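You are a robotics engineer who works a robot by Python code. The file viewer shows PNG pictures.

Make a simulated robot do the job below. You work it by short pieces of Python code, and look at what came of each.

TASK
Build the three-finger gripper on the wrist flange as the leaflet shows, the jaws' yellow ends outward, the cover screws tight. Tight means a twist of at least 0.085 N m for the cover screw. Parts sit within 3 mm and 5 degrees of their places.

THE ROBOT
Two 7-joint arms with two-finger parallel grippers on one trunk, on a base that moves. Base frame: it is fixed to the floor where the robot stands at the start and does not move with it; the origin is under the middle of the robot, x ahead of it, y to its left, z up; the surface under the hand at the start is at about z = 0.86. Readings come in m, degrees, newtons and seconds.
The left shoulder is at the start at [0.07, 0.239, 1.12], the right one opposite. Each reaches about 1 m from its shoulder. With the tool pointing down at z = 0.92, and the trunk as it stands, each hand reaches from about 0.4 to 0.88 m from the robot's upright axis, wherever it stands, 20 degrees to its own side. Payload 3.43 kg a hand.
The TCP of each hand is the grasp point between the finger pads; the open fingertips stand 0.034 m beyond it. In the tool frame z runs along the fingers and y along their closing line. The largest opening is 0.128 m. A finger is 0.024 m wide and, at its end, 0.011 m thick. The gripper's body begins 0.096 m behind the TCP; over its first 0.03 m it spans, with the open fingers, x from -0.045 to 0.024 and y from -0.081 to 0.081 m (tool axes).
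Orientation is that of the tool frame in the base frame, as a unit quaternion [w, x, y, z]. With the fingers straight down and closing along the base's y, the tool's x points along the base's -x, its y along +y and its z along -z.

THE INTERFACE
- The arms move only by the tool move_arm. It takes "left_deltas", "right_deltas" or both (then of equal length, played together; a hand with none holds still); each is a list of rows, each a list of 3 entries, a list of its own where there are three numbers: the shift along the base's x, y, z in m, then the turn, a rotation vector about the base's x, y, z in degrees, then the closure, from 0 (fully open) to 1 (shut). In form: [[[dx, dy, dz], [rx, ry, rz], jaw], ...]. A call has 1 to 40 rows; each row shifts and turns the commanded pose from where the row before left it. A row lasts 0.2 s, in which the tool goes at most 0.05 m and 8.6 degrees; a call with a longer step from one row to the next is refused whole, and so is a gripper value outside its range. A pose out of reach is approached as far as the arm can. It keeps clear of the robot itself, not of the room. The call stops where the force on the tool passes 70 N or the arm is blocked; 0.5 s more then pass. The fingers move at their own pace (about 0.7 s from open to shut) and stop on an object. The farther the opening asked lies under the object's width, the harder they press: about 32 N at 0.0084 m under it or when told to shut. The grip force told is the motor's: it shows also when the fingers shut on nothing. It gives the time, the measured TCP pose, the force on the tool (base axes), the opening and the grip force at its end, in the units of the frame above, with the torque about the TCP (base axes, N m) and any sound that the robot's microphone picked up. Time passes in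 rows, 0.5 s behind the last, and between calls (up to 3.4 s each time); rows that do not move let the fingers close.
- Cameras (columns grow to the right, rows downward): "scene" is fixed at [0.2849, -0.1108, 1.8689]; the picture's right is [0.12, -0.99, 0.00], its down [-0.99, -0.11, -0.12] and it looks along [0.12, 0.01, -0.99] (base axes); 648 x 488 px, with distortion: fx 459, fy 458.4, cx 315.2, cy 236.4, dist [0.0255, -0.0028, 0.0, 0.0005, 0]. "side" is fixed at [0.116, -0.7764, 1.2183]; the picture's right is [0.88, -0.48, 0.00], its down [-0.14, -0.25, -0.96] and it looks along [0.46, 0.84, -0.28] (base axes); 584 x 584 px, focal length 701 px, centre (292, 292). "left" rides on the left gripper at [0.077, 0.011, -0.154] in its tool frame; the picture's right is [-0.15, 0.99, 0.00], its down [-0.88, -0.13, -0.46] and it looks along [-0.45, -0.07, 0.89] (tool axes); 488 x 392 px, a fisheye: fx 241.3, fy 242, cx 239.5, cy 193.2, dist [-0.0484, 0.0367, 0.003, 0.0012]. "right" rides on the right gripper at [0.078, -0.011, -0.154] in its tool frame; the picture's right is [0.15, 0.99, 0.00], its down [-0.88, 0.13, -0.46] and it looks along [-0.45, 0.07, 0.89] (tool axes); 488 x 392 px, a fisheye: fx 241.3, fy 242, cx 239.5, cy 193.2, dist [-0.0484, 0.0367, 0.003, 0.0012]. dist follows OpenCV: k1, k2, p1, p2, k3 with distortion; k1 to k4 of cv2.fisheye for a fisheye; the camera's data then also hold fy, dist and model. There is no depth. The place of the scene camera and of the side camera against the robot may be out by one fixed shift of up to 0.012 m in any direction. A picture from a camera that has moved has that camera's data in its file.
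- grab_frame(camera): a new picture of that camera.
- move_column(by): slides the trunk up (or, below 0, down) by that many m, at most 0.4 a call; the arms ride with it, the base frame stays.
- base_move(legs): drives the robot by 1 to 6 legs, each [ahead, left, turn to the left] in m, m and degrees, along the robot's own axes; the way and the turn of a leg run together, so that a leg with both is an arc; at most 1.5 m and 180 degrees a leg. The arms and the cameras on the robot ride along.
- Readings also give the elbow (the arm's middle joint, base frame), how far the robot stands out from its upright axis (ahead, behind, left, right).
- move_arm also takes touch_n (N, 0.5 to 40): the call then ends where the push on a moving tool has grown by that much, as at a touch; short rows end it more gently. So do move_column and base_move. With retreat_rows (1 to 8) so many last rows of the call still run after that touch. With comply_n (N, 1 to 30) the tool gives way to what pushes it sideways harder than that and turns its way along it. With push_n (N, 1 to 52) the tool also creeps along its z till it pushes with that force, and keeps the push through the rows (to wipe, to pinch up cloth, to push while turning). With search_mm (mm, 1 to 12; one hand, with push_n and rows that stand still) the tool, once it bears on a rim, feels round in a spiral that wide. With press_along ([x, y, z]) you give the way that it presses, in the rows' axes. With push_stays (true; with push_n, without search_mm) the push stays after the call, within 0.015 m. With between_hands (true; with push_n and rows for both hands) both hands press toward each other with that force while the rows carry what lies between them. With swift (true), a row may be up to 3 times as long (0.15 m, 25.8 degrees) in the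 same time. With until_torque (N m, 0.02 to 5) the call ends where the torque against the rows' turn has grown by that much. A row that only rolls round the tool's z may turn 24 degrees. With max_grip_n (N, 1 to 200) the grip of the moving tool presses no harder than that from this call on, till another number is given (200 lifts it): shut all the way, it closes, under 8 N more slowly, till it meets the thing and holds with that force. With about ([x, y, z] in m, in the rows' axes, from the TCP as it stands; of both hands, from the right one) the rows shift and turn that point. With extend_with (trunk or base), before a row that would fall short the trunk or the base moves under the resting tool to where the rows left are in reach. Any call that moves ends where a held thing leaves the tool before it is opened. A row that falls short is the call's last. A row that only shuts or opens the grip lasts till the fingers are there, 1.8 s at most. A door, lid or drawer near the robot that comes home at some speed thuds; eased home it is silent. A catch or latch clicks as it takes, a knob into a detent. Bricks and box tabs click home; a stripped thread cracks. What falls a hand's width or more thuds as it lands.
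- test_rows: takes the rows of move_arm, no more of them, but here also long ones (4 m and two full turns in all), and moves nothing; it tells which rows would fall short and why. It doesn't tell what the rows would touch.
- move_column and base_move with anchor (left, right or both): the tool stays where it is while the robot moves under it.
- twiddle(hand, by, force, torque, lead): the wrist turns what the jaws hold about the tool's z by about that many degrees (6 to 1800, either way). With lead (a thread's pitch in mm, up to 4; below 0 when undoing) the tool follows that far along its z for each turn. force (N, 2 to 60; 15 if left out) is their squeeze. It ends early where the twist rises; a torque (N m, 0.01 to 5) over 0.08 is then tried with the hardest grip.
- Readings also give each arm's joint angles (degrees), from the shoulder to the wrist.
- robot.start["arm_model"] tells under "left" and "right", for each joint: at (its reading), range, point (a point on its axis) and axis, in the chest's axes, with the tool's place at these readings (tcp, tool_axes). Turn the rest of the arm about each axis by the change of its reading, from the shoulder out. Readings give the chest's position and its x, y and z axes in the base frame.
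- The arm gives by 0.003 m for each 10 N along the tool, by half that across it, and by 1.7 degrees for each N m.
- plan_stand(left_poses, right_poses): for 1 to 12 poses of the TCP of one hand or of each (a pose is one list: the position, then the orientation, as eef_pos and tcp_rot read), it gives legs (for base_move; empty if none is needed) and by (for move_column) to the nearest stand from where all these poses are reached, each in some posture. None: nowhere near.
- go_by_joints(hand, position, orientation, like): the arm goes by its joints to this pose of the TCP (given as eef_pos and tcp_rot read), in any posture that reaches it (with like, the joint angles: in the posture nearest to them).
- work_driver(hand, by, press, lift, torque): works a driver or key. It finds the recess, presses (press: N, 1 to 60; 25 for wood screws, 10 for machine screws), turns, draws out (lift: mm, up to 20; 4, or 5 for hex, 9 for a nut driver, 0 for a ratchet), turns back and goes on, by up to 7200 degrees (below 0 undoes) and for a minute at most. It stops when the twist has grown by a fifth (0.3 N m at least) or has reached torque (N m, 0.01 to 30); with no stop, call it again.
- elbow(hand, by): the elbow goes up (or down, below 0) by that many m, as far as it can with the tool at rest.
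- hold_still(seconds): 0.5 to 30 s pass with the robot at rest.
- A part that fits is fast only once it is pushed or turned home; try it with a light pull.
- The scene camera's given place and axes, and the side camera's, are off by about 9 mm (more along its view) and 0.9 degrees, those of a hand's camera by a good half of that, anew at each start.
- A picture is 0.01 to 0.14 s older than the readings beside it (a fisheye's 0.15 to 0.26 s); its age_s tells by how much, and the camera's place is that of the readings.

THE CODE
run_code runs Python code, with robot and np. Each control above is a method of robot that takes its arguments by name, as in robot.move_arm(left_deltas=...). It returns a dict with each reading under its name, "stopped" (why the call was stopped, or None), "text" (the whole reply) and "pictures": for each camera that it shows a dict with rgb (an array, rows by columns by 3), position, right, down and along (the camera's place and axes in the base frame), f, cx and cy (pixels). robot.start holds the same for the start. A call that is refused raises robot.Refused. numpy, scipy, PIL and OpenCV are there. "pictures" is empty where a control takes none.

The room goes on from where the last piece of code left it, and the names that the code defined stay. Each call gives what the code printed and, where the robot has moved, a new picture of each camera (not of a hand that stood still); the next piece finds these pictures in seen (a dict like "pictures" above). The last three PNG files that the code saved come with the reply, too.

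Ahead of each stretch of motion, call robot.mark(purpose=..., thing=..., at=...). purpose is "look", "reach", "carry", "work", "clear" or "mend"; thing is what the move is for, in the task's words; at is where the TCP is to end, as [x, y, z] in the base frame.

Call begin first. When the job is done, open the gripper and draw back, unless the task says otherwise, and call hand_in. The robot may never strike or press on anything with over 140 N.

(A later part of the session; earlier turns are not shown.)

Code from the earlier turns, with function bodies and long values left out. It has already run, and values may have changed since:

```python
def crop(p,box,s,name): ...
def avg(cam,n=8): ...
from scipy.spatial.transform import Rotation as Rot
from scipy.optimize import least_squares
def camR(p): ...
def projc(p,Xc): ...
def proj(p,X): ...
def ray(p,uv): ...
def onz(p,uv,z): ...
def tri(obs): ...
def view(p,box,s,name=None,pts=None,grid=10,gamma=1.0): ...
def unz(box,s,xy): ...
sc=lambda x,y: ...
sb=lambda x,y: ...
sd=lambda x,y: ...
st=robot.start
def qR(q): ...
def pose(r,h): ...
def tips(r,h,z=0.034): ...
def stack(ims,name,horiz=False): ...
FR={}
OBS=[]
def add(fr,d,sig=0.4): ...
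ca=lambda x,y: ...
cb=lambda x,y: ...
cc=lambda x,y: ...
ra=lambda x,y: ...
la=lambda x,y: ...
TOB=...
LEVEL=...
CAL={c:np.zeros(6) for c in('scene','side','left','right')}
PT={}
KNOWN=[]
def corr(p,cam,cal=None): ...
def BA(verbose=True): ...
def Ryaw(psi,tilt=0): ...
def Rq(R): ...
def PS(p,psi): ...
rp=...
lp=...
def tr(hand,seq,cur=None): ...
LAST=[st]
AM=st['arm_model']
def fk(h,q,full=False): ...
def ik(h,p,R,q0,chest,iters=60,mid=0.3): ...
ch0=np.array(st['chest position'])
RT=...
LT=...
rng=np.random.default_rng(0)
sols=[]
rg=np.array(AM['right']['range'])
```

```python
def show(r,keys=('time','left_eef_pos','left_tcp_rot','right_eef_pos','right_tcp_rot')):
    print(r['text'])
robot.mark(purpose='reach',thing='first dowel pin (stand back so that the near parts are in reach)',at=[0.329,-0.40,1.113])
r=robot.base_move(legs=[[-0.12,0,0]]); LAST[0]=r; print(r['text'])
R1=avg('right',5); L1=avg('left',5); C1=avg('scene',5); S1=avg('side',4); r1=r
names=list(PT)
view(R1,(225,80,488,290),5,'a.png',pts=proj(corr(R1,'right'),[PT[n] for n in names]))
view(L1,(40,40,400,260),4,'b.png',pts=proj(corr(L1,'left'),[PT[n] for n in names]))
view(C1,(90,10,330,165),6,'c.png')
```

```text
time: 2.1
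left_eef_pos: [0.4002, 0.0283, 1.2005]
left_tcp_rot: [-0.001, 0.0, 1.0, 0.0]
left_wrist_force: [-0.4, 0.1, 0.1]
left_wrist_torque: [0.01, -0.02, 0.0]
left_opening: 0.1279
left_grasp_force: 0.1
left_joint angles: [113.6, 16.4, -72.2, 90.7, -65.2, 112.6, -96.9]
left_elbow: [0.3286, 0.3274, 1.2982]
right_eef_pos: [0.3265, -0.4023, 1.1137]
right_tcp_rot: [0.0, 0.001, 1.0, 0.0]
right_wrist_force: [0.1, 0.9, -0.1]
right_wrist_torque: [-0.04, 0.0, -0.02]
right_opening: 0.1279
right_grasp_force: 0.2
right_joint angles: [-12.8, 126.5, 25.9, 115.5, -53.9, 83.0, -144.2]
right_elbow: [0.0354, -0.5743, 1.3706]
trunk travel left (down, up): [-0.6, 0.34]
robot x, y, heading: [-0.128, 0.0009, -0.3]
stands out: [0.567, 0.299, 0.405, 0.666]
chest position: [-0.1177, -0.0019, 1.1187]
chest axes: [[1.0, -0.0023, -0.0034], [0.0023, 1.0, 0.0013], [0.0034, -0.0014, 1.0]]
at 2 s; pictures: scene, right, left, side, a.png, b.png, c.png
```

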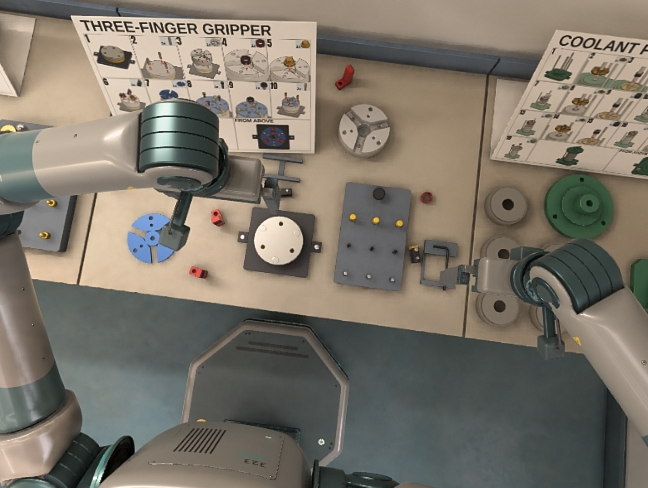

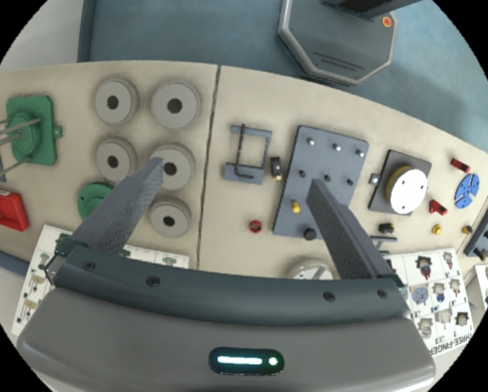

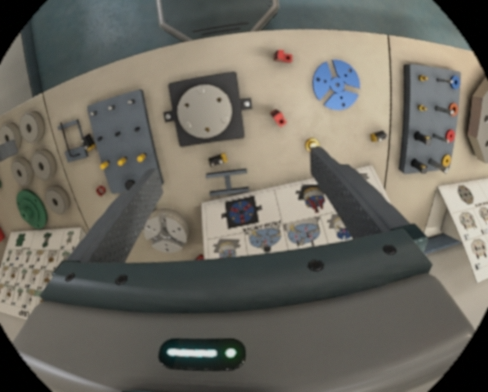

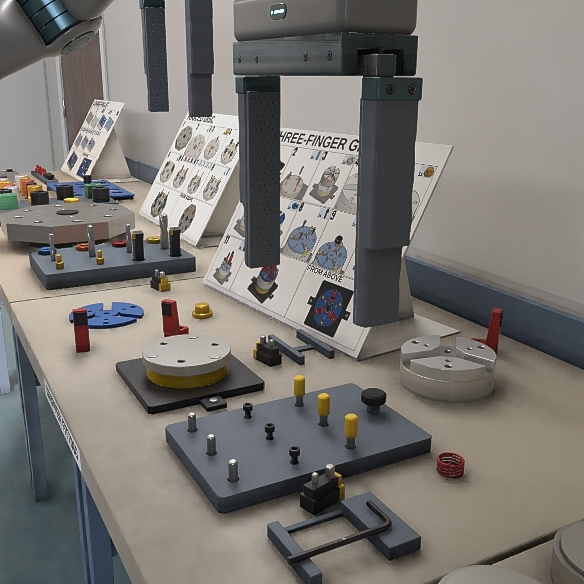

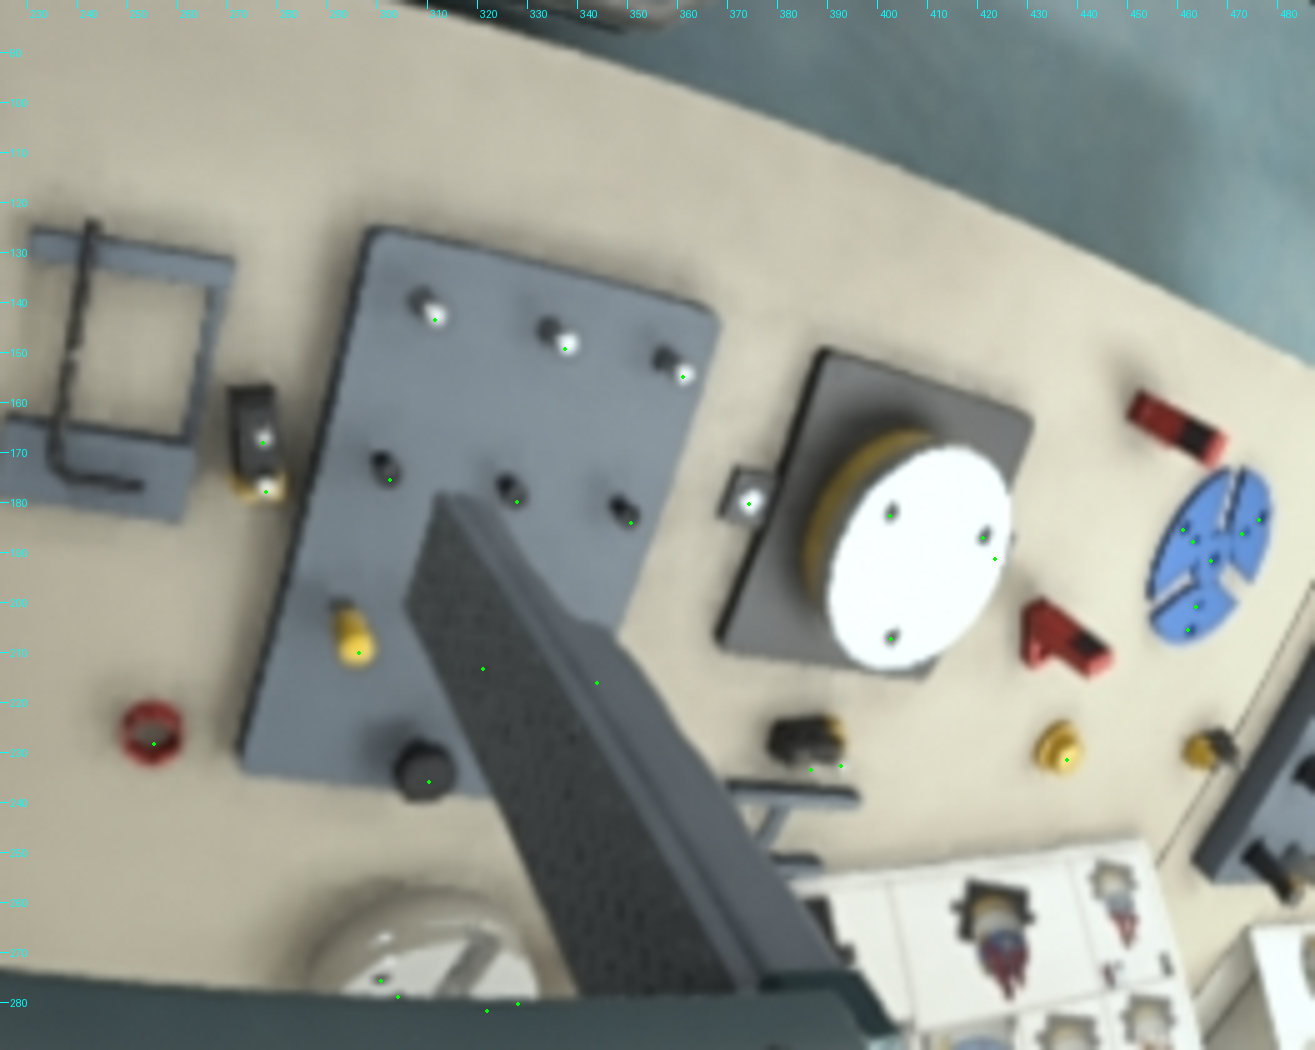

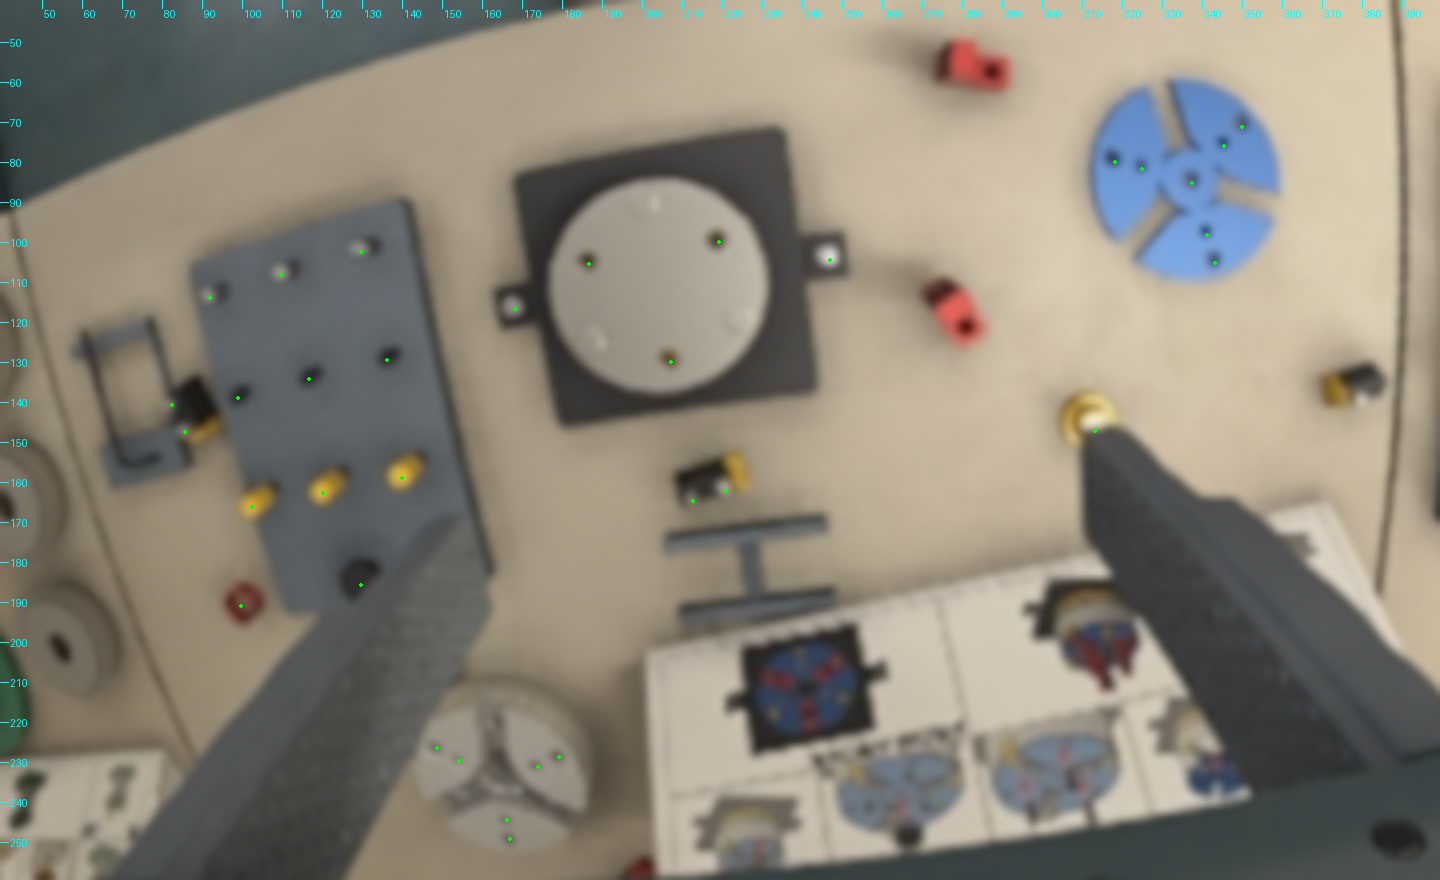

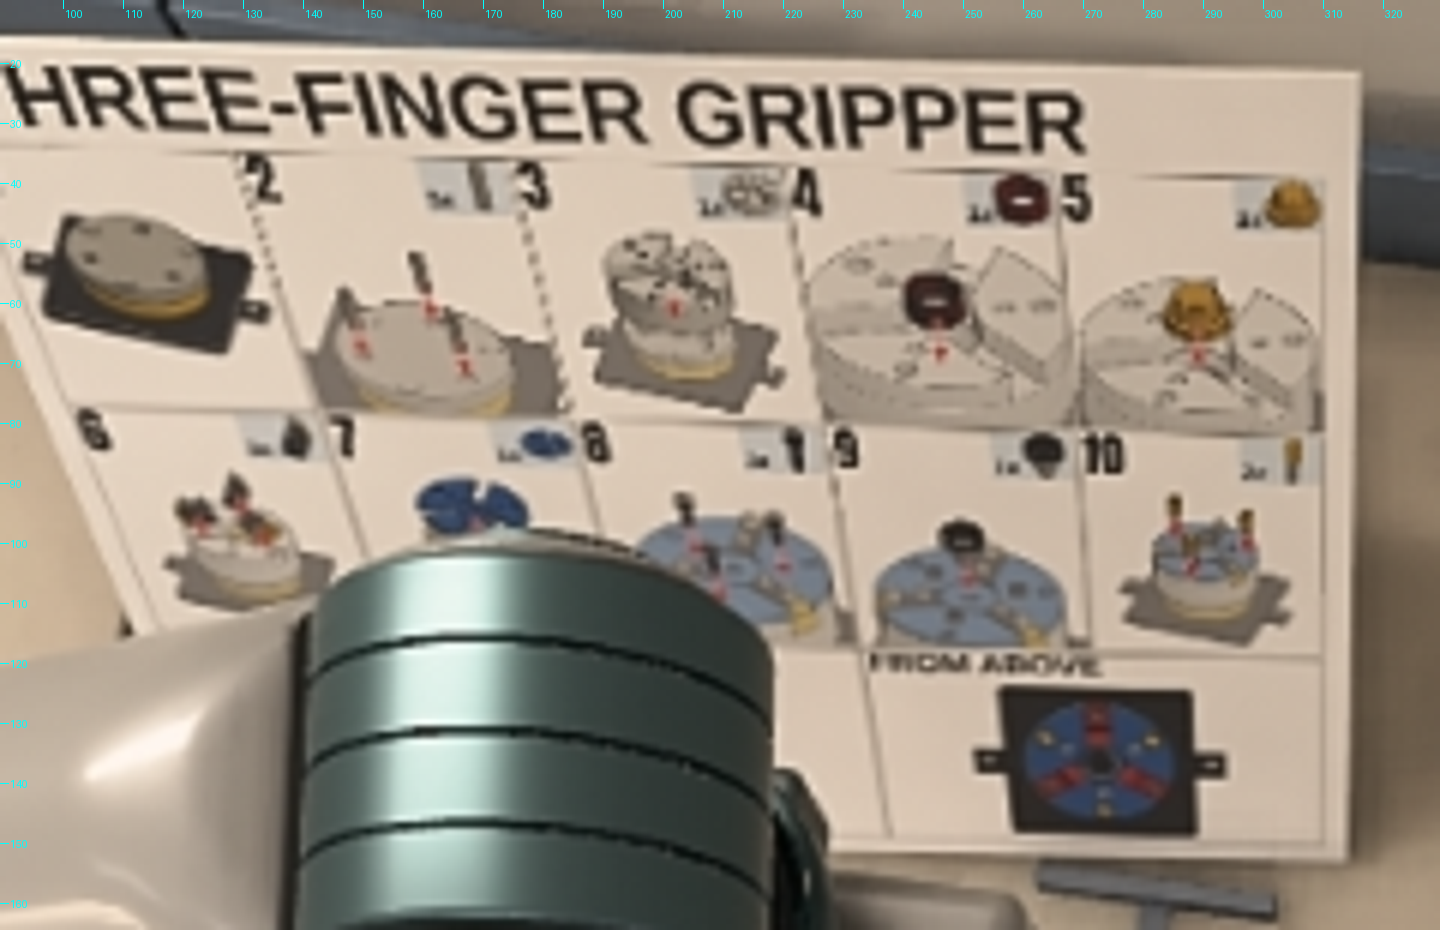

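```python
FR['R1']=('right',R1,r1); FR['L1']=('left',L1,r1); FR['S1']=('side',S1,r1)
ra=lambda x,y: unz((225,80),5,(x,y)); la=lambda x,y: unz((40,40),4,(x,y))
add('R1',{'fh_far':ra(892,637),'fh_L':ra(985,535),'fh_R':ra(891,512),'dow1':ra(685,374),'dow2':ra(568,343),'dow3':ra(436,315),'y3':ra(358,650),'tabR':ra(751,500),'jB_big':ra(267,488),'jB_sm':ra(265,438),'cover':ra(1213,559),'cv_far':ra(1190,629),'cv_L':ra(1262,517),'bh_R':ra(381,978),'knob':ra(428,778)},0.5)
add('L1',{'fh_far':la(669,358),'fh_L':la(717,239),'fh_R':la(587,261),'dow1':la(358,248),'dow2':la(279,272),'dow3':la(207,295),'tabR':la(513,306),'tabL':la(829,256),'cover':la(1191,179),'cv_far':la(1214,259),'cs_far':la(1206,231),'cv_L':la(1242,122),'cs_L':la(1223,142),'cv_R':la(1113,158),'cs_R':la(1141,165),'bh_L':la(558,756),'bs_L':la(537,766),'bh_R':la(436,747),'bh_far':la(509,837)},0.5)
BA(1)

CMD={}  # last commanded poses
JAW={'left':0.0,'right':0.0}
def op2c(o): return float(np.clip(1-o/0.128,0,1))
def rows_for(p0,R0,way,j0,vmax=0.04,wmax=8.0):
    # way: list of (pos, R, closure or None); smooth polyline
    rows=[];p,R,j=np.array(p0,float),R0,j0
    for w in way:
        q=np.array(w[0],float); R2=w[1] if not np.isscalar(w[1]) else Ryaw(w[1]); j2=j if w[2] is None else w[2]
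        v=w[3] if len(w)>3 else vmax
        rv=np.degrees(Rot.from_matrix(R2@R.T).as_rotvec())
        n=max(1,int(np.ceil(np.linalg.norm(q-p)/v-1e-9)),int(np.ceil(np.linalg.norm(rv)/wmax-1e-9)))
        for i in range(n): rows.append([[float(a) for a in (q-p)/n],[float(a) for a in rv/n],float(j+(j2-j)*(i+1)/n)])
        p,R,j=q,R2,j2
    return rows,j
print(tr('left',[((0.42,0.24,1.10),0)]))
robot.mark(purpose='clear',thing='left hand away from the wrist flange, toward the piston',at=[0.42,0.24,1.10])
p,R=pose(LAST[0],'left'); rows,j=rows_for(p,R,[((0.42,0.24,1.10),0,op2c(0.05))],0.0)
r=robot.move_arm(left_deltas=rows); JAW['left']=j; LAST[0]=r; print(r['text'])
```

```text
cost 30.480341765678062 n 390 pw [np.float64(0.011276480148710747)]
scene [-1.1986  6.6474  5.5667] [-0.2202  0.6451 -0.2881] +- [4.3 5.8 1.9]
side [-9.7286 10.3658 11.5105] [-0.5227  0.4554 -0.0365] +- [1.3 1.1 1.4]
left [3.8768 2.8051 6.8135] [ 0.0601  0.0802 -0.4264] +- [0.8 0.8 1. ]
right [ 1.0847 -5.6028 -0.7276] [-0.0051  0.1801  0.2025] +- [0.6 0.8 0.8]
  res S0 ('right', 1, -1) [-0.3 -1. ]
  res L0 ('left', -1, 1) [-1.2 -0.1]
every row is in reach
time: 4.8
left_eef_pos: [0.4205, 0.2408, 1.1005]
left_tcp_rot: [0.0, 0.002, 1.0, 0.0]
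left_wrist_force: [0.3, 0.4, 1.5]
left_wrist_torque: [-0.01, 0.0, 0.03]
left_opening: 0.0501
left_grasp_force: 0.0
left_joint angles: [115.4, 45.3, -90.5, 106.1, -67.8, 101.5, -117.0]
left_elbow: [0.243, 0.5206, 1.2608]
right_eef_pos: [0.3271, -0.4014, 1.1134]
right_tcp_rot: [0.0, 0.001, 1.0, 0.0]
right_wrist_force: [-0.3, 0.3, -0.7]
right_wrist_torque: [0.01, -0.01, 0.01]
right_opening: 0.1279
right_grasp_force: 0.2
right_joint angles: [-12.9, 126.4, 25.9, 115.5, -54.0, 82.9, -144.2]
right_elbow: [0.0348, -0.5777, 1.3726]
left joints allow a turn about the tool's z of: [60.0, -310.0]
trunk travel left (down, up): [-0.6, 0.34]
robot x, y, heading: [-0.128, 0.0009, -0.3]
stands out: [0.595, 0.299, 0.592, 0.665]
chest position: [-0.1192, -0.0006, 1.1197]
chest axes: [[1.0, -0.0023, -0.0032], [0.0023, 1.0, 0.0005], [0.0032, -0.0005, 1.0]]
at 5 s; pictures: scene, left, side
```

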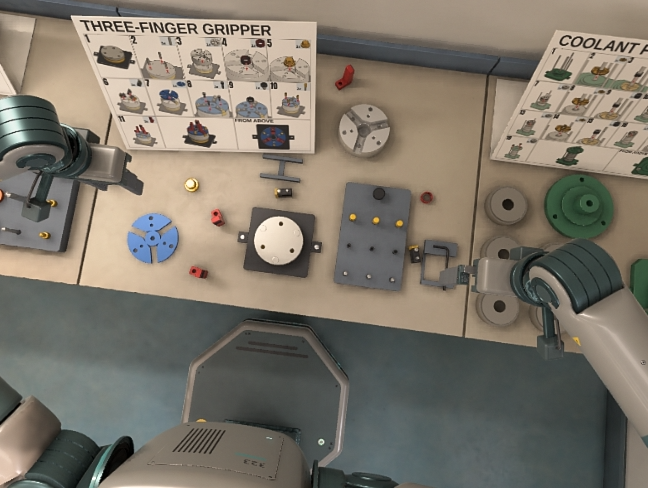

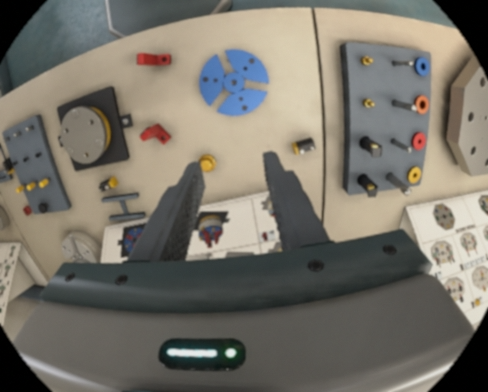

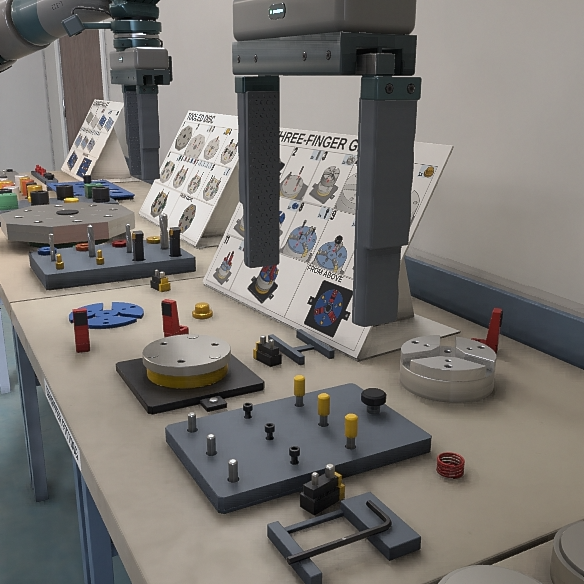

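```python
L2=avg('left',5); C2=avg('scene',6); r2=LAST[0]; FR['L2']=('left',L2,r2)
robot.mark(purpose='reach',thing='first dowel pin',at=[0.327,-0.18,1.02])
try:
    r=robot.go_by_joints(hand='right',position=[0.327,-0.18,1.02],orientation=Rq(Ryaw(0)),like=[110,45,-95,128,-72,89,-97]); LAST[0]=r; print(r['text'])
except robot.Refused as e: print('refused',e)
```

```text
time: 11.9
left_eef_pos: [0.4204, 0.2414, 1.1015]
left_tcp_rot: [0.0, 0.002, 1.0, -0.001]
left_wrist_force: [0.1, -0.7, 0.0]
left_wrist_torque: [0.03, 0.05, 0.0]
left_opening: 0.0501
left_grasp_force: 0.0
left_joint angles: [115.7, 45.3, -90.6, 106.1, -67.6, 101.5, -117.0]
left_elbow: [0.2416, 0.5177, 1.2588]
right_eef_pos: [0.3281, -0.18, 1.0205]
right_tcp_rot: [-0.002, 0.001, 1.0, 0.0]
right_wrist_force: [-0.1, -0.6, 0.5]
right_wrist_torque: [0.01, -0.01, 0.0]
right_opening: 0.1279
right_grasp_force: 0.0
right_joint angles: [112.8, 43.5, -93.1, 127.5, -69.3, 89.9, -96.3]
right_elbow: [0.2568, -0.5128, 1.2475]
trunk travel left (down, up): [-0.6, 0.34]
robot x, y, heading: [-0.128, 0.0009, -0.3]
stands out: [0.595, 0.299, 0.593, 0.581]
chest position: [-0.1179, 0.0003, 1.119]
chest axes: [[1.0, -0.0023, -0.0038], [0.0023, 1.0, -0.0002], [0.0038, 0.0002, 1.0]]
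at 12 s; pictures: scene, right, side
```

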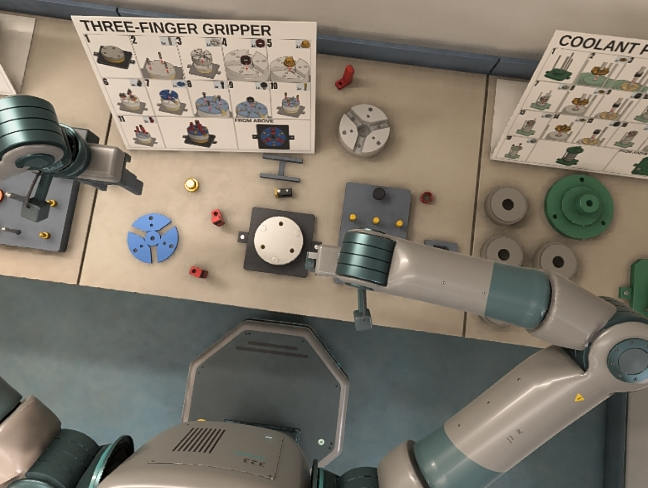

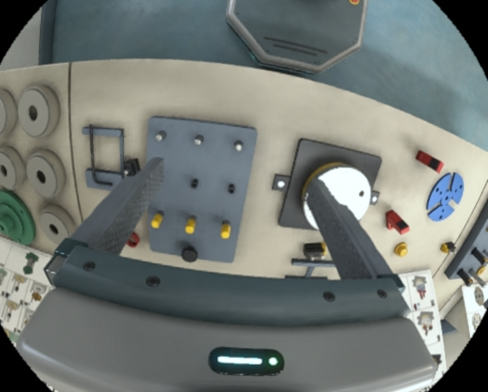

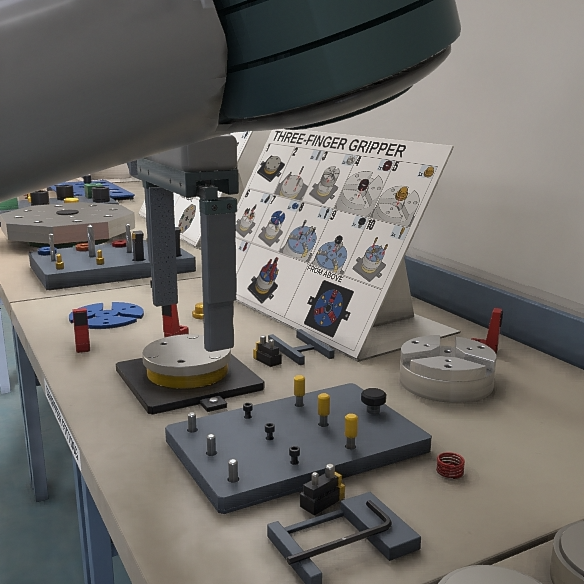

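```python
r3=LAST[0]; R3=avg('right',6); S3=avg('side',5); FR['R3']=('right',R3,r3); FR['S3']=('side',S3,r3)
names=list(PT)
view(R3,(135,110,395,270),5.5,'a.png',pts=np.r_[proj(corr(R3,'right'),[PT[n] for n in names])])
view(L2,(40,35,330,205),5,'b.png',pts=np.r_[proj(corr(L2,'left'),[PT[n] for n in names]),proj(corr(L2,'left'),tips(r2,'left'))])
stack([view(S3,(135,280,255,380),8,None,pts=proj(corr(S3,'side'),tips(r3,'right'))),view(S3,(170,400,250,490),8,None,pts=proj(corr(S3,'side'),[PT[n] for n in names]))],'c.png',True)
```

```text
at 12 s; pictures: a.png, b.png, c.png
```

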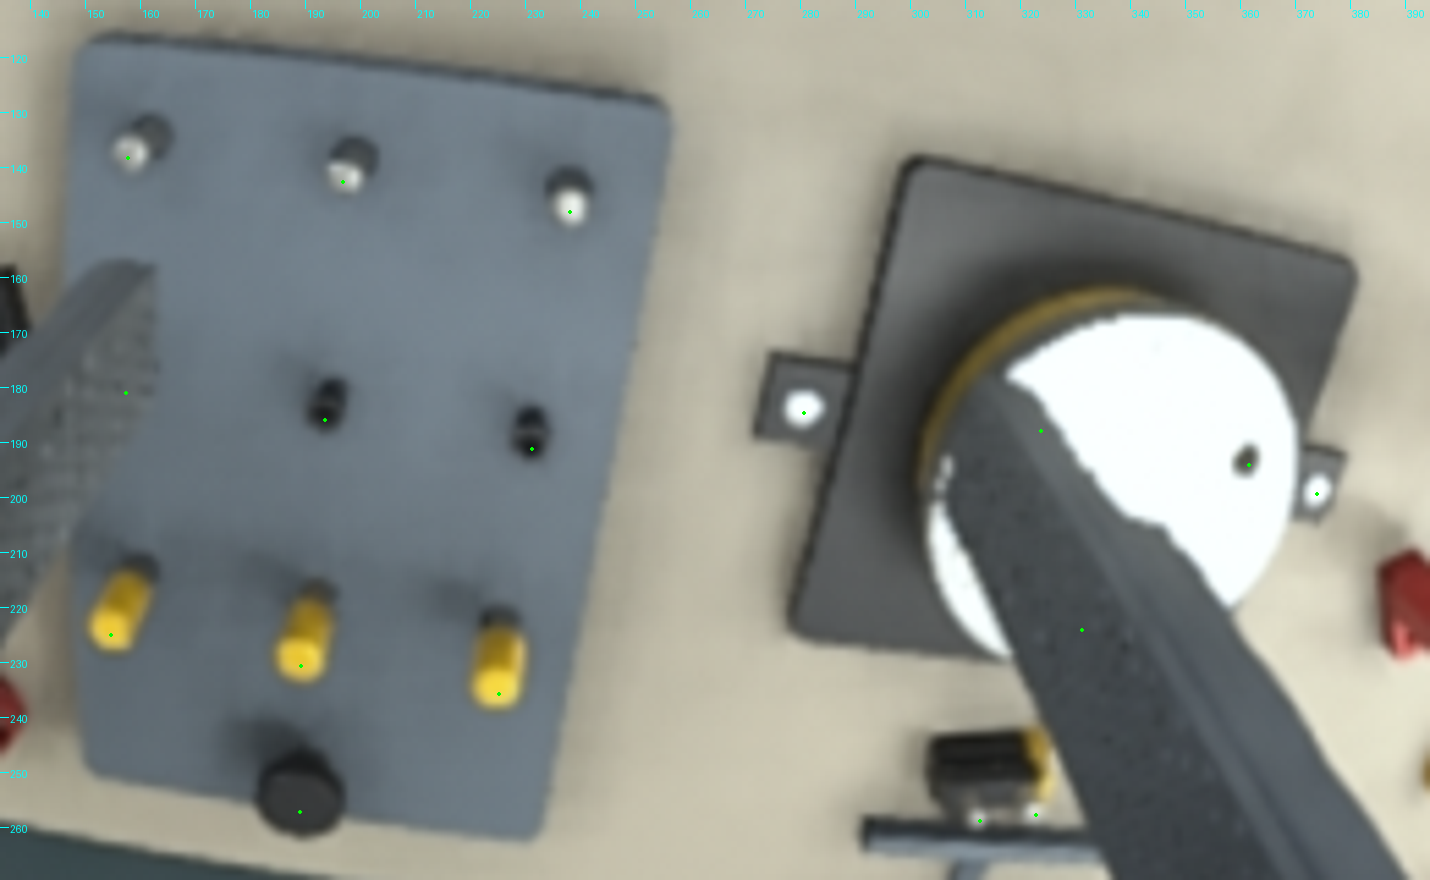

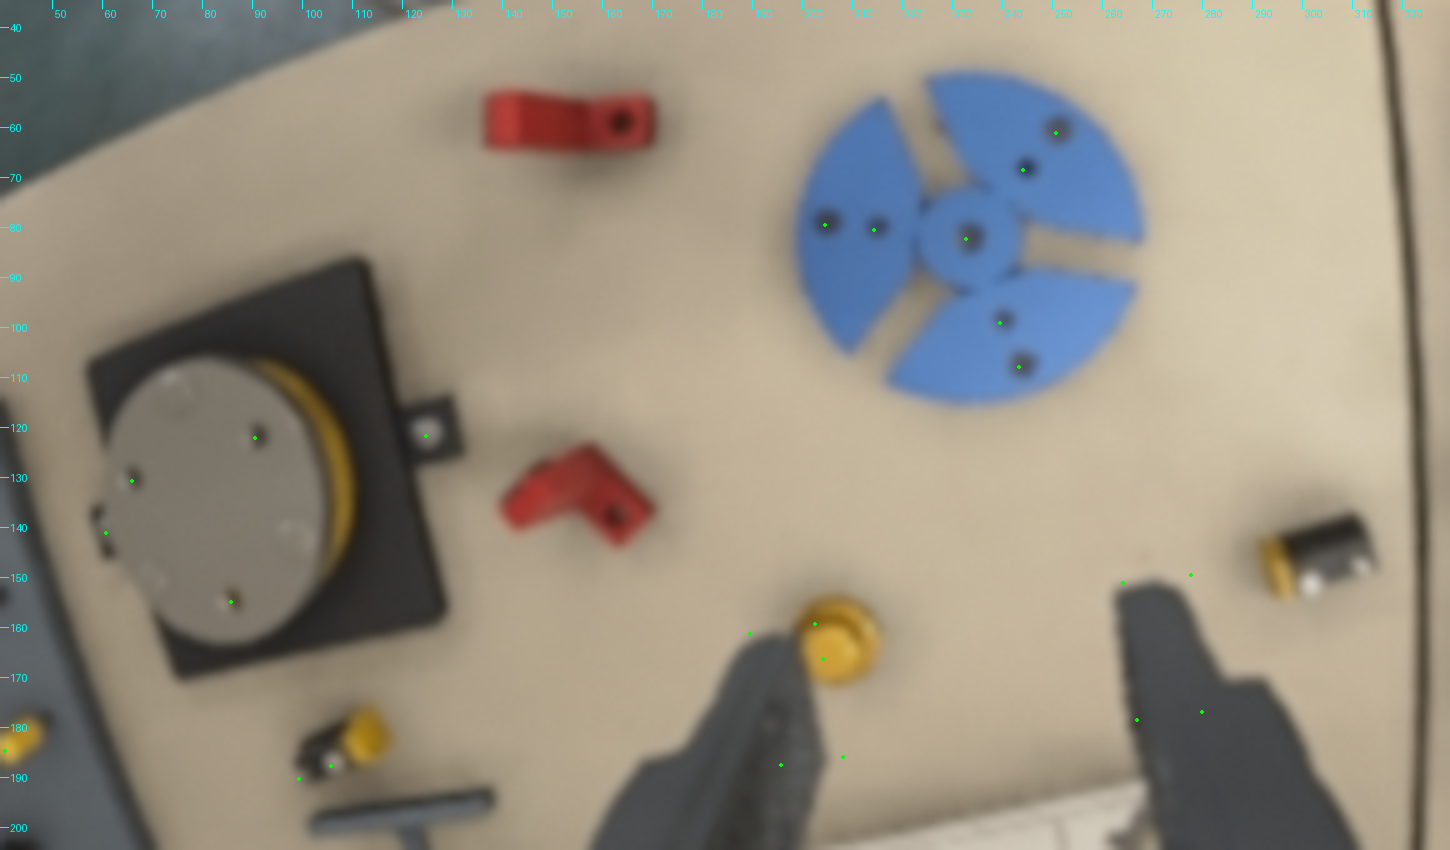

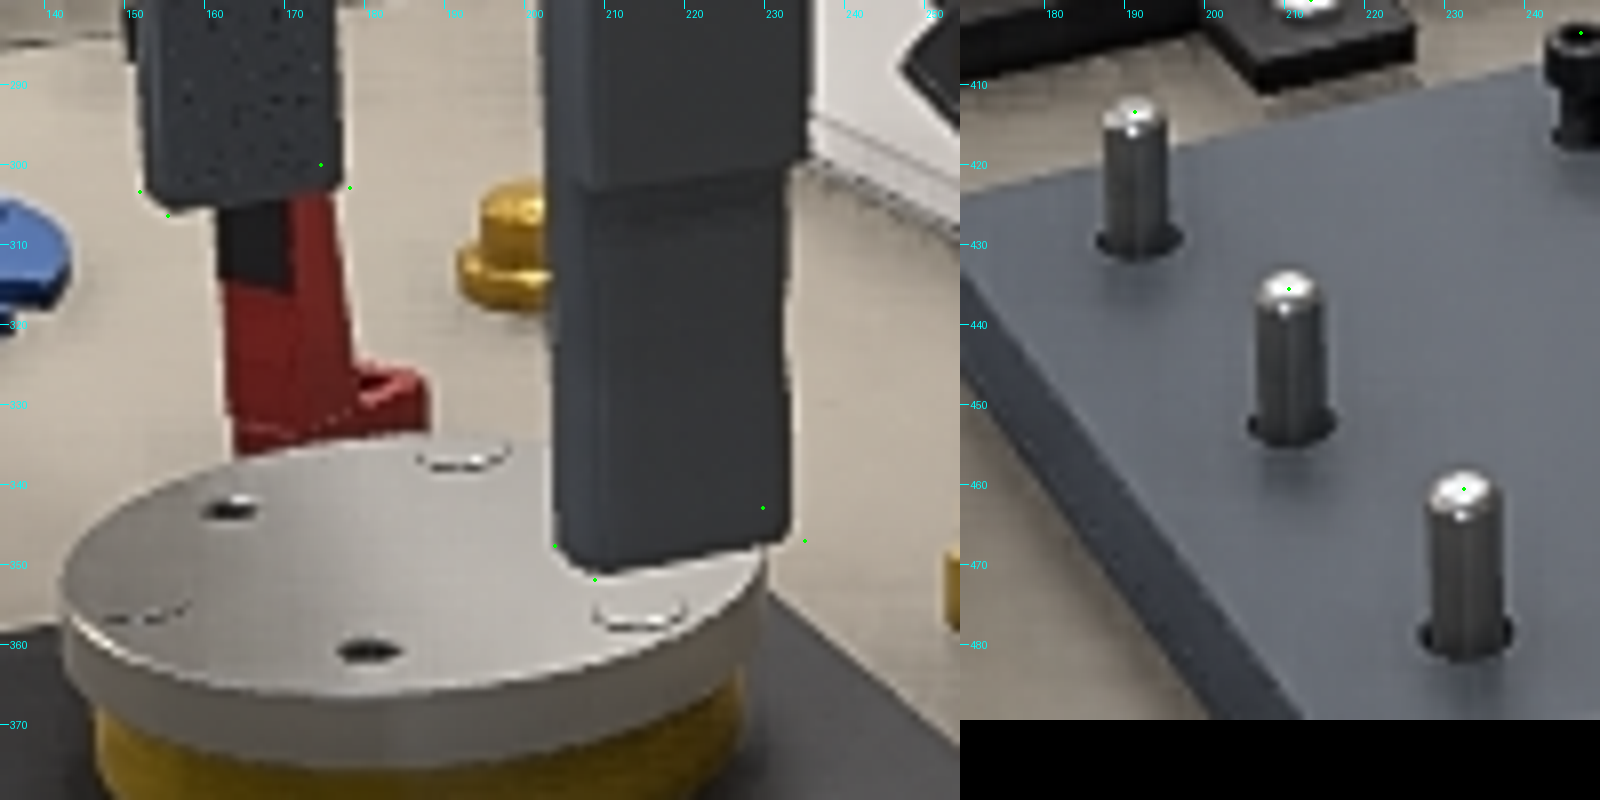

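```python
ra=lambda x,y: unz((135,110),5.5,(x,y)); la=lambda x,y: unz((40,35),5,(x,y))
add('R3',{'dow1':ra(571,206),'dow2':ra(346,176),'dow3':ra(130,153),'y1':ra(497,686),'y2':ra(300,659),'y3':ra(112,628),'knob':ra(301,800),'tabR':ra(804,407),'tabL':ra(1318,489),'fh_L':ra(1246,460),'jA_big':ra(1035,810),'jA_sm':ra(979,816),'scr1':ra(531,443),'scr2':ra(325,415)},0.4)
add('L2',{'fh_far':la(232,600),'fh_L':la(258,436),'fh_R':la(133,479),'tabL':la(428,431),'cover':la(970,237),'cv_far':la(1023,364),'cs_far':la(1003,320),'cv_L':la(1058,129),'cs_L':la(1026,167),'cv_R':la(827,223),'cs_R':la(877,227),'piston':la(828,656),'jA_big':la(333,763),
 'jC_big':la(1311,584),'jC_sm':la(1361,565),'f1_h':la(616,516),'f2_h':la(621,122)},0.4)
add('C0',{'jC_big':cb(158,133),'jC_sm':cb(93,139),'f1_h':cb(966,429),'f2_h':cb(792,888),'f3_h':cc(203,284)},0.35)
add('S0',{'jC_big':sb(561,112),'jC_sm':sb(534,101),'f1_h':sb(662,386)},0.5)
la1=lambda x,y: unz((40,40),4,(x,y)); add('L1',{'f1_h':la1(966,326),'f2_h':la1(992,72)},0.5)
la0=lambda x,y: unz((40,0),4,(x,y)); add('L0',{'f1_h':la0(937,251),'jC_big':la0(1361,342)},0.5)
LEVEL+= [['f1_h','f2_h','f3_h']]; LEVEL[7].append('jC_big'); LEVEL[8].append('jC_sm')
TOB+=[('L2','left',1,-1,la(797,635),.7),('L2','left',-1,-1,la(826,760),.7),('L2','left',1,1,la(1114,593),.6),
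 ('S3','right',1,1,unz((135,280),8,(168,212)),.6),('S3','right',-1,1,unz((135,280),8,(344,188)),.6),('S3','right',1,-1,unz((135,280),8,(553,548)),.6)]
import inspect
PW=[0.0113,0.0]
def BA(verbose=True):
    cams=list(CAL); names=sorted({o[1] for o in OBS})
    for n in names:
        if n not in PT:
            ob=[(corr(FR[o[0]][1],FR[o[0]][0]),o[2]) for o in OBS if o[1]==n]
            PT[n]=tri(ob)[0] if len(ob)>1 else onz(ob[0][0],ob[0][1],0.89)
    hf=[f for f in FR if FR[f][0] in('left','right')]
    x0=np.concatenate([CAL[c] for c in cams]+[PT[n] for n in names]+[PW]+[np.zeros(6*len(hf))])
    idx={n:i for i,n in enumerate(names)}
    byf={f:[o for o in OBS if o[0]==f] for f in FR}
    base={f:(np.array(FR[f][1]['position']),camR(FR[f][1])) for f in FR}
    ob_i={f:[idx[o[1]] for o in byf[f]] for f in FR}; ob_uv={f:np.array([o[2] for o in byf[f]]) for f in FR}; ob_s={f:np.array([o[3] for o in byf[f]])[:,None] for f in FR}
    tb={f:[(t,)+pose(FR[f][2],t[1]) for t in TOB if t[0]==f] for f in FR}
    N=len(names)
    def res(x,det=False):
        cal={c:(x[6*i:6*i+3],Rot.from_rotvec(x[6*i+3:6*i+6]).as_matrix()) for i,c in enumerate(cams)}; X=x[24:24+3*N].reshape(-1,3); pw,dg=x[24+3*N:26+3*N]
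        df=x[26+3*N:].reshape(-1,6); dR=Rot.from_rotvec(df[:,3:]).as_matrix()
        out=[];D=[]
        for f in FR:
            c=cal[FR[f][0]]; pos=base[f][0]+base[f][1]@c[0]; R=base[f][1]@c[1]; pos2,R2=pos,R
            if f in hf: k=hf.index(f); pos2=pos+df[k,:3]; R2=dR[k]@R
            if byf[f]:
                e=projc(FR[f][1],(X[ob_i[f]]-pos2)@R2)-ob_uv[f]
                out.append((e/ob_s[f]).ravel())
                if det: D+=[(f,o[1],ee) for o,ee in zip(byf[f],e)]
            for t,tp,Rt in tb[f]:
                e=projc(FR[f][1],(tp+Rt@np.array([t[2]*pw,t[3]*(FR[f][2][t[1]+'_opening']/2+dg),0.034])-pos)@R)[0]-t[4]
                out.append(e/t[5])
                if det: D.append((f,t[1:4],e))
        for i,c in enumerate(cams):
            s=(0.012,0.016) if c in('scene','side') else (0.004,0.008)
            out.append(x[6*i:6*i+3]/s[0]); out.append(x[6*i+3:6*i+6]/s[1])
        out.append((df[:,:3]/0.0004).ravel()); out.append((df[:,3:]/0.0012).ravel())
        for g in LEVEL:
            z=np.array([X[idx[n],2] for n in g if n in idx])
            if len(z)>1: out.append((z-z.mean())/0.00015)
        for n,a,v,s in KNOWN:
            if n in idx: out.append([(X[idx[n],a]-v)/s])
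        out.append([(pw-0.011)/0.001,dg/0.001])
        return D if det else np.concatenate(out)
    s=least_squares(res,x0,loss='soft_l1',f_scale=2,x_scale=1e-3,max_nfev=25)
    x=s.x
    for i,c in enumerate(cams): CAL[c]=x[6*i:6*i+6]
    for n in names: PT[n]=x[24+3*idx[n]:27+3*idx[n]]
    PW[:]=list(x[24+3*N:26+3*N])
    cov=np.linalg.pinv(s.jac.T@s.jac); sdv=np.sqrt(np.diag(cov))
    if verbose:
        print('cost',round(s.cost,1),'n',len(s.fun),'pw',np.array(PW))
        for i,c in enumerate(cams): print(c,CAL[c][:3]*1e3,np.degrees(CAL[c][3:]),'+-',np.round(sdv[6*i:6*i+3]*1e3,1))
        for f,n,e in res(x,True):
            if np.abs(e).max()>0.9: print('  res',f,n,np.round(e,1))
        print({f:np.round(d[:3]*1e3,1).tolist() for f,d in zip(hf,x[26+3*N:].reshape(-1,6))})
        if verbose>1:
            for n in names: print(n,PT[n],np.round(sdv[24+3*idx[n]:27+3*idx[n]]*1e3,1))
BA(2)
Sc=corr(S3,'side')
def vert(p,uv,xy):
    v=ray(p,uv); t=(np.array(xy[:2])-p['position'][:2])@v[:2]/(v[:2]@v[:2]); X=p['position']+t*v; return X[2],np.linalg.norm(X[:2]-xy[:2])
for n,uv in (('dow1',(1139-960,240)),('dow2',(1292-960,425)),('dow3',(1466-960,636))): print(n,vert(Sc,unz((170,400),8,uv),PT[n]))
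```

```text
cost 56.1 n 506 pw [0.0115 0.0008]
scene [1.7692 8.398  3.0357] [-0.1213  0.4362 -0.3392] +- [3.5 4.9 1.3]
side [-8.9843 10.0436 10.4925] [-0.5521  0.382  -0.0656] +- [0.9 0.7 1. ]
left [5.1621 1.8999 4.8464] [-0.1058  0.0975 -0.4398] +- [0.6 0.6 0.8]
right [ 1.4246 -5.7568 -2.3347] [-0.1117  0.1134  0.1025] +- [0.5 0.7 0.7]
  res S0 f1_h [-2.   0.3]
  res L0 ('left', 1, -1) [-1.5  0.8]
  res L0 ('left', -1, 1) [-2.4  0.5]
  res L2 ('left', 1, -1) [ 1.5 -0.6]
  res L2 ('left', -1, -1) [ 1.  -0.6]
  res L2 ('left', 1, 1) [ 1.  -0.7]
  res S3 ('right', 1, -1) [ 1.4 -0.2]
{'R0': [-0.2, 0.1, 0.1], 'L0': [-0.1, -0.2, 0.3], 'R1': [0.2, -0.0, -0.1], 'L1': [0.3, 0.0, -0.2], 'L2': [0.3, -0.1, -0.0], 'R3': [0.3, 0.3, 0.2]}
bh_L [ 0.6284 -0.1414  0.9003] [0.7 0.7 0.6]
bh_R [ 0.6142 -0.2179  0.9003] [0.7 0.7 0.6]
bh_far [ 0.6875 -0.1919  0.9003] [0.8 0.8 0.6]
bs_L [ 0.6337 -0.1564  0.9003] [0.7 0.7 0.6]
bs_R [ 0.6246 -0.2058  0.9003] [0.8 0.7 0.6]
bs_far [ 0.6721 -0.1893  0.9003] [0.8 0.8 0.6]
cover [0.352  0.2453 0.8669] [0.7 0.9 0.6]
cs_L [0.3322 0.2659 0.8669] [0.8 0.9 0.6]
cs_R [0.3441 0.2175 0.8669] [0.7 0.8 0.6]
cs_far [0.3804 0.2519 0.8669] [0.8 0.9 0.6]
cv_L [0.3211 0.2776 0.8669] [0.8 0.9 0.6]
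cv_R [0.3398 0.2024 0.8669] [0.7 0.8 0.6]
cv_far [0.3954 0.256  0.8669] [0.8 0.9 0.6]
dow1 [ 0.3254 -0.1793  0.8939] [0.5 0.5 0.5]
dow2 [ 0.3248 -0.2291  0.8939] [0.5 0.5 0.5]
dow3 [ 0.3241 -0.2789  0.8939] [0.5 0.5 0.5]
f1_h [0.4218 0.1155 0.873 ] [0.7 0.7 0.8]
f2_h [0.2923 0.1436 0.8729] [0.8 0.8 0.8]
f3_h [ 0.7516 -0.1202  0.8729] [1.4 1.  0.8]
fh_L [0.3593 0.001  0.8997] [0.5 0.6 0.5]
fh_R [ 0.3588 -0.0611  0.8997] [0.5 0.6 0.5]
fh_far [ 0.4129 -0.0307  0.8997] [0.6 0.6 0.5]
jA_big [ 0.4843 -0.0162  0.8924] [0.6 0.7 0.5]
jA_sm [ 0.4875 -0.0339  0.8924] [0.7 0.7 0.5]
jB_big [ 0.3939 -0.3229  0.8925] [0.6 0.5 0.5]
jB_sm [ 0.3766 -0.3273  0.8924] [0.6 0.5 0.5]
jC_big [0.472  0.3375 0.8925] [0.9 1.1 0.5]
jC_sm [0.468  0.3545 0.8924] [0.9 1.1 0.5]
knob [ 0.5036 -0.2311  0.8972] [0.6 0.6 0.7]
piston [0.4798 0.1787 0.8795] [0.8 0.8 0.8]
scr1 [ 0.385  -0.1801  0.8908] [0.6 0.6 0.5]
scr2 [ 0.3843 -0.2298  0.8907] [0.6 0.6 0.5]
scr3 [ 0.3838 -0.2796  0.8908] [0.6 0.6 0.5]
spring [ 0.5133 -0.3396  0.875 ] [0.7 0.7 0.7]
tabL [0.3779 0.0517 0.8687] [0.7 0.7 0.6]
tabR [ 0.3761 -0.1119  0.8686] [0.6 0.6 0.6]
y1 [ 0.4446 -0.1807  0.908 ] [0.6 0.6 0.5]
y2 [ 0.444  -0.2305  0.908 ] [0.5 0.6 0.5]
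y3 [ 0.4432 -0.2802  0.908 ] [0.5 0.5 0.5]
dow1 (np.float64(0.8765488563109654), np.float64(2.402298487345926e-05))
dow2 (np.float64(0.8764057963951961), np.float64(6.31643200909516e-05))
dow3 (np.float64(0.8762083905918899), np.float64(7.550287521119588e-05))
at 12 s; pictures: none, as the robot has not moved
```

```python
TIP=0.034
def brief(r,h):
    p,R=pose(r,h); rv=np.degrees(Rot.from_matrix(R@Ryaw(yaw_of(R)).T).as_rotvec())
    extra=[l for l in r['text'].split('\n') if not l.startswith(('time','left_','right_','trunk travel','robot x','stands out','chest ','left joints','right joints'))]
    print(f"t={r['time']} {h} p={p} tipz={p[2]-TIP:.4f} yaw={yaw_of(R):.1f} tilt={np.round(rv[:2],2)} F={r[h+'_wrist_force']} T={r[h+'_wrist_torque']} open={r[h+'_opening']} grip={r[h+'_grasp_force']} q={np.round(r[h+'_joint angles']).astype(int).tolist()} stop={r['stopped']}",*extra,sep='\n   ')
def yaw_of(R): return float(np.degrees(np.arctan2(-R[0,1],R[1,1])))
def mv(h,way,hold=0,vmax=0.035,pre=None,**kw):
    p,R=pose(LAST[0],h); rows,j=rows_for(p,R,way,JAW[h],vmax=vmax)
    rows+= [[[0,0,0],[0,0,0],float(j)]]*hold
    if pre: rows=pre+rows
    r=robot.move_arm(**{h+'_deltas':rows},**kw); JAW[h]=j; LAST[0]=r; brief(r,h); return r
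def still(h,n=1,jaw=None,**kw):
    if jaw is not None: JAW[h]=jaw
    r=robot.move_arm(**{h+'_deltas':[[[0,0,0],[0,0,0],float(JAW[h])]]*n},**kw); LAST[0]=r; brief(r,h); return r
def snap(name,cam,n=4):
    p=avg(cam,n); FR_ALL[name]=(cam,p,LAST[0]); return corr(p,cam)
FR_ALL={}
def circ(c,r,n=36,z=None):
    a=np.linspace(0,2*np.pi,n,endpoint=False); c=np.array(c,float)
    return np.c_[c[0]+r*np.cos(a),c[1]+r*np.sin(a),np.full(n,c[2] if z is None else z)]
def around(p,X,half,s,pts=None,gamma=1.0):
    u,v=proj(p,X)[0]; u=int(round(u));v=int(round(v)); hw,hh=(half,half) if np.isscalar(half) else half
    return view(p,(u-hw,v-hh,u+hw,v+hh),s,None,pts=None if pts is None else proj(p,pts),gamma=gamma)
def tips(r,h,z=0.034):
    p,R=pose(r,h); o=r[h+'_opening']/2+0.0006
    return np.array([p+R@np.array([sx*0.0115,sy*o,z]) for sy in(-1,1) for sx in(-1,1)])
d=PT['dow1']
robot.mark(purpose='reach',thing='first dowel pin',at=[float(d[0]),float(d[1]),0.919])
r=mv('right',[((d[0],d[1],0.95),0,op2c(0.03)),((d[0],d[1],0.936),0,op2c(0.022))],hold=1)
Rc=snap('R4','right'); Sc=snap('S4','side')
pts=np.r_[tips(r,'right'),[PT[n] for n in PT]]
around(Rc,d+[0,0.03,0],(130,75),5.5,pts).save('a.png'); around(Sc,d,50,9,pts).save('b.png')
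```

```text
t=13.2 right p=[ 0.3244 -0.1801  0.9351] tipz=0.9011 yaw=0.3 tilt=[-0.11 -0.11] F=[0.4, 0.3, 0.4] T=[0.02, 0.0, 0.04] open=0.0226 grip=0.1 q=[105, 44, -98, 132, -81, 84, -94] stop=None
at 13 s; pictures: scene, right, side, a.png, b.png
```

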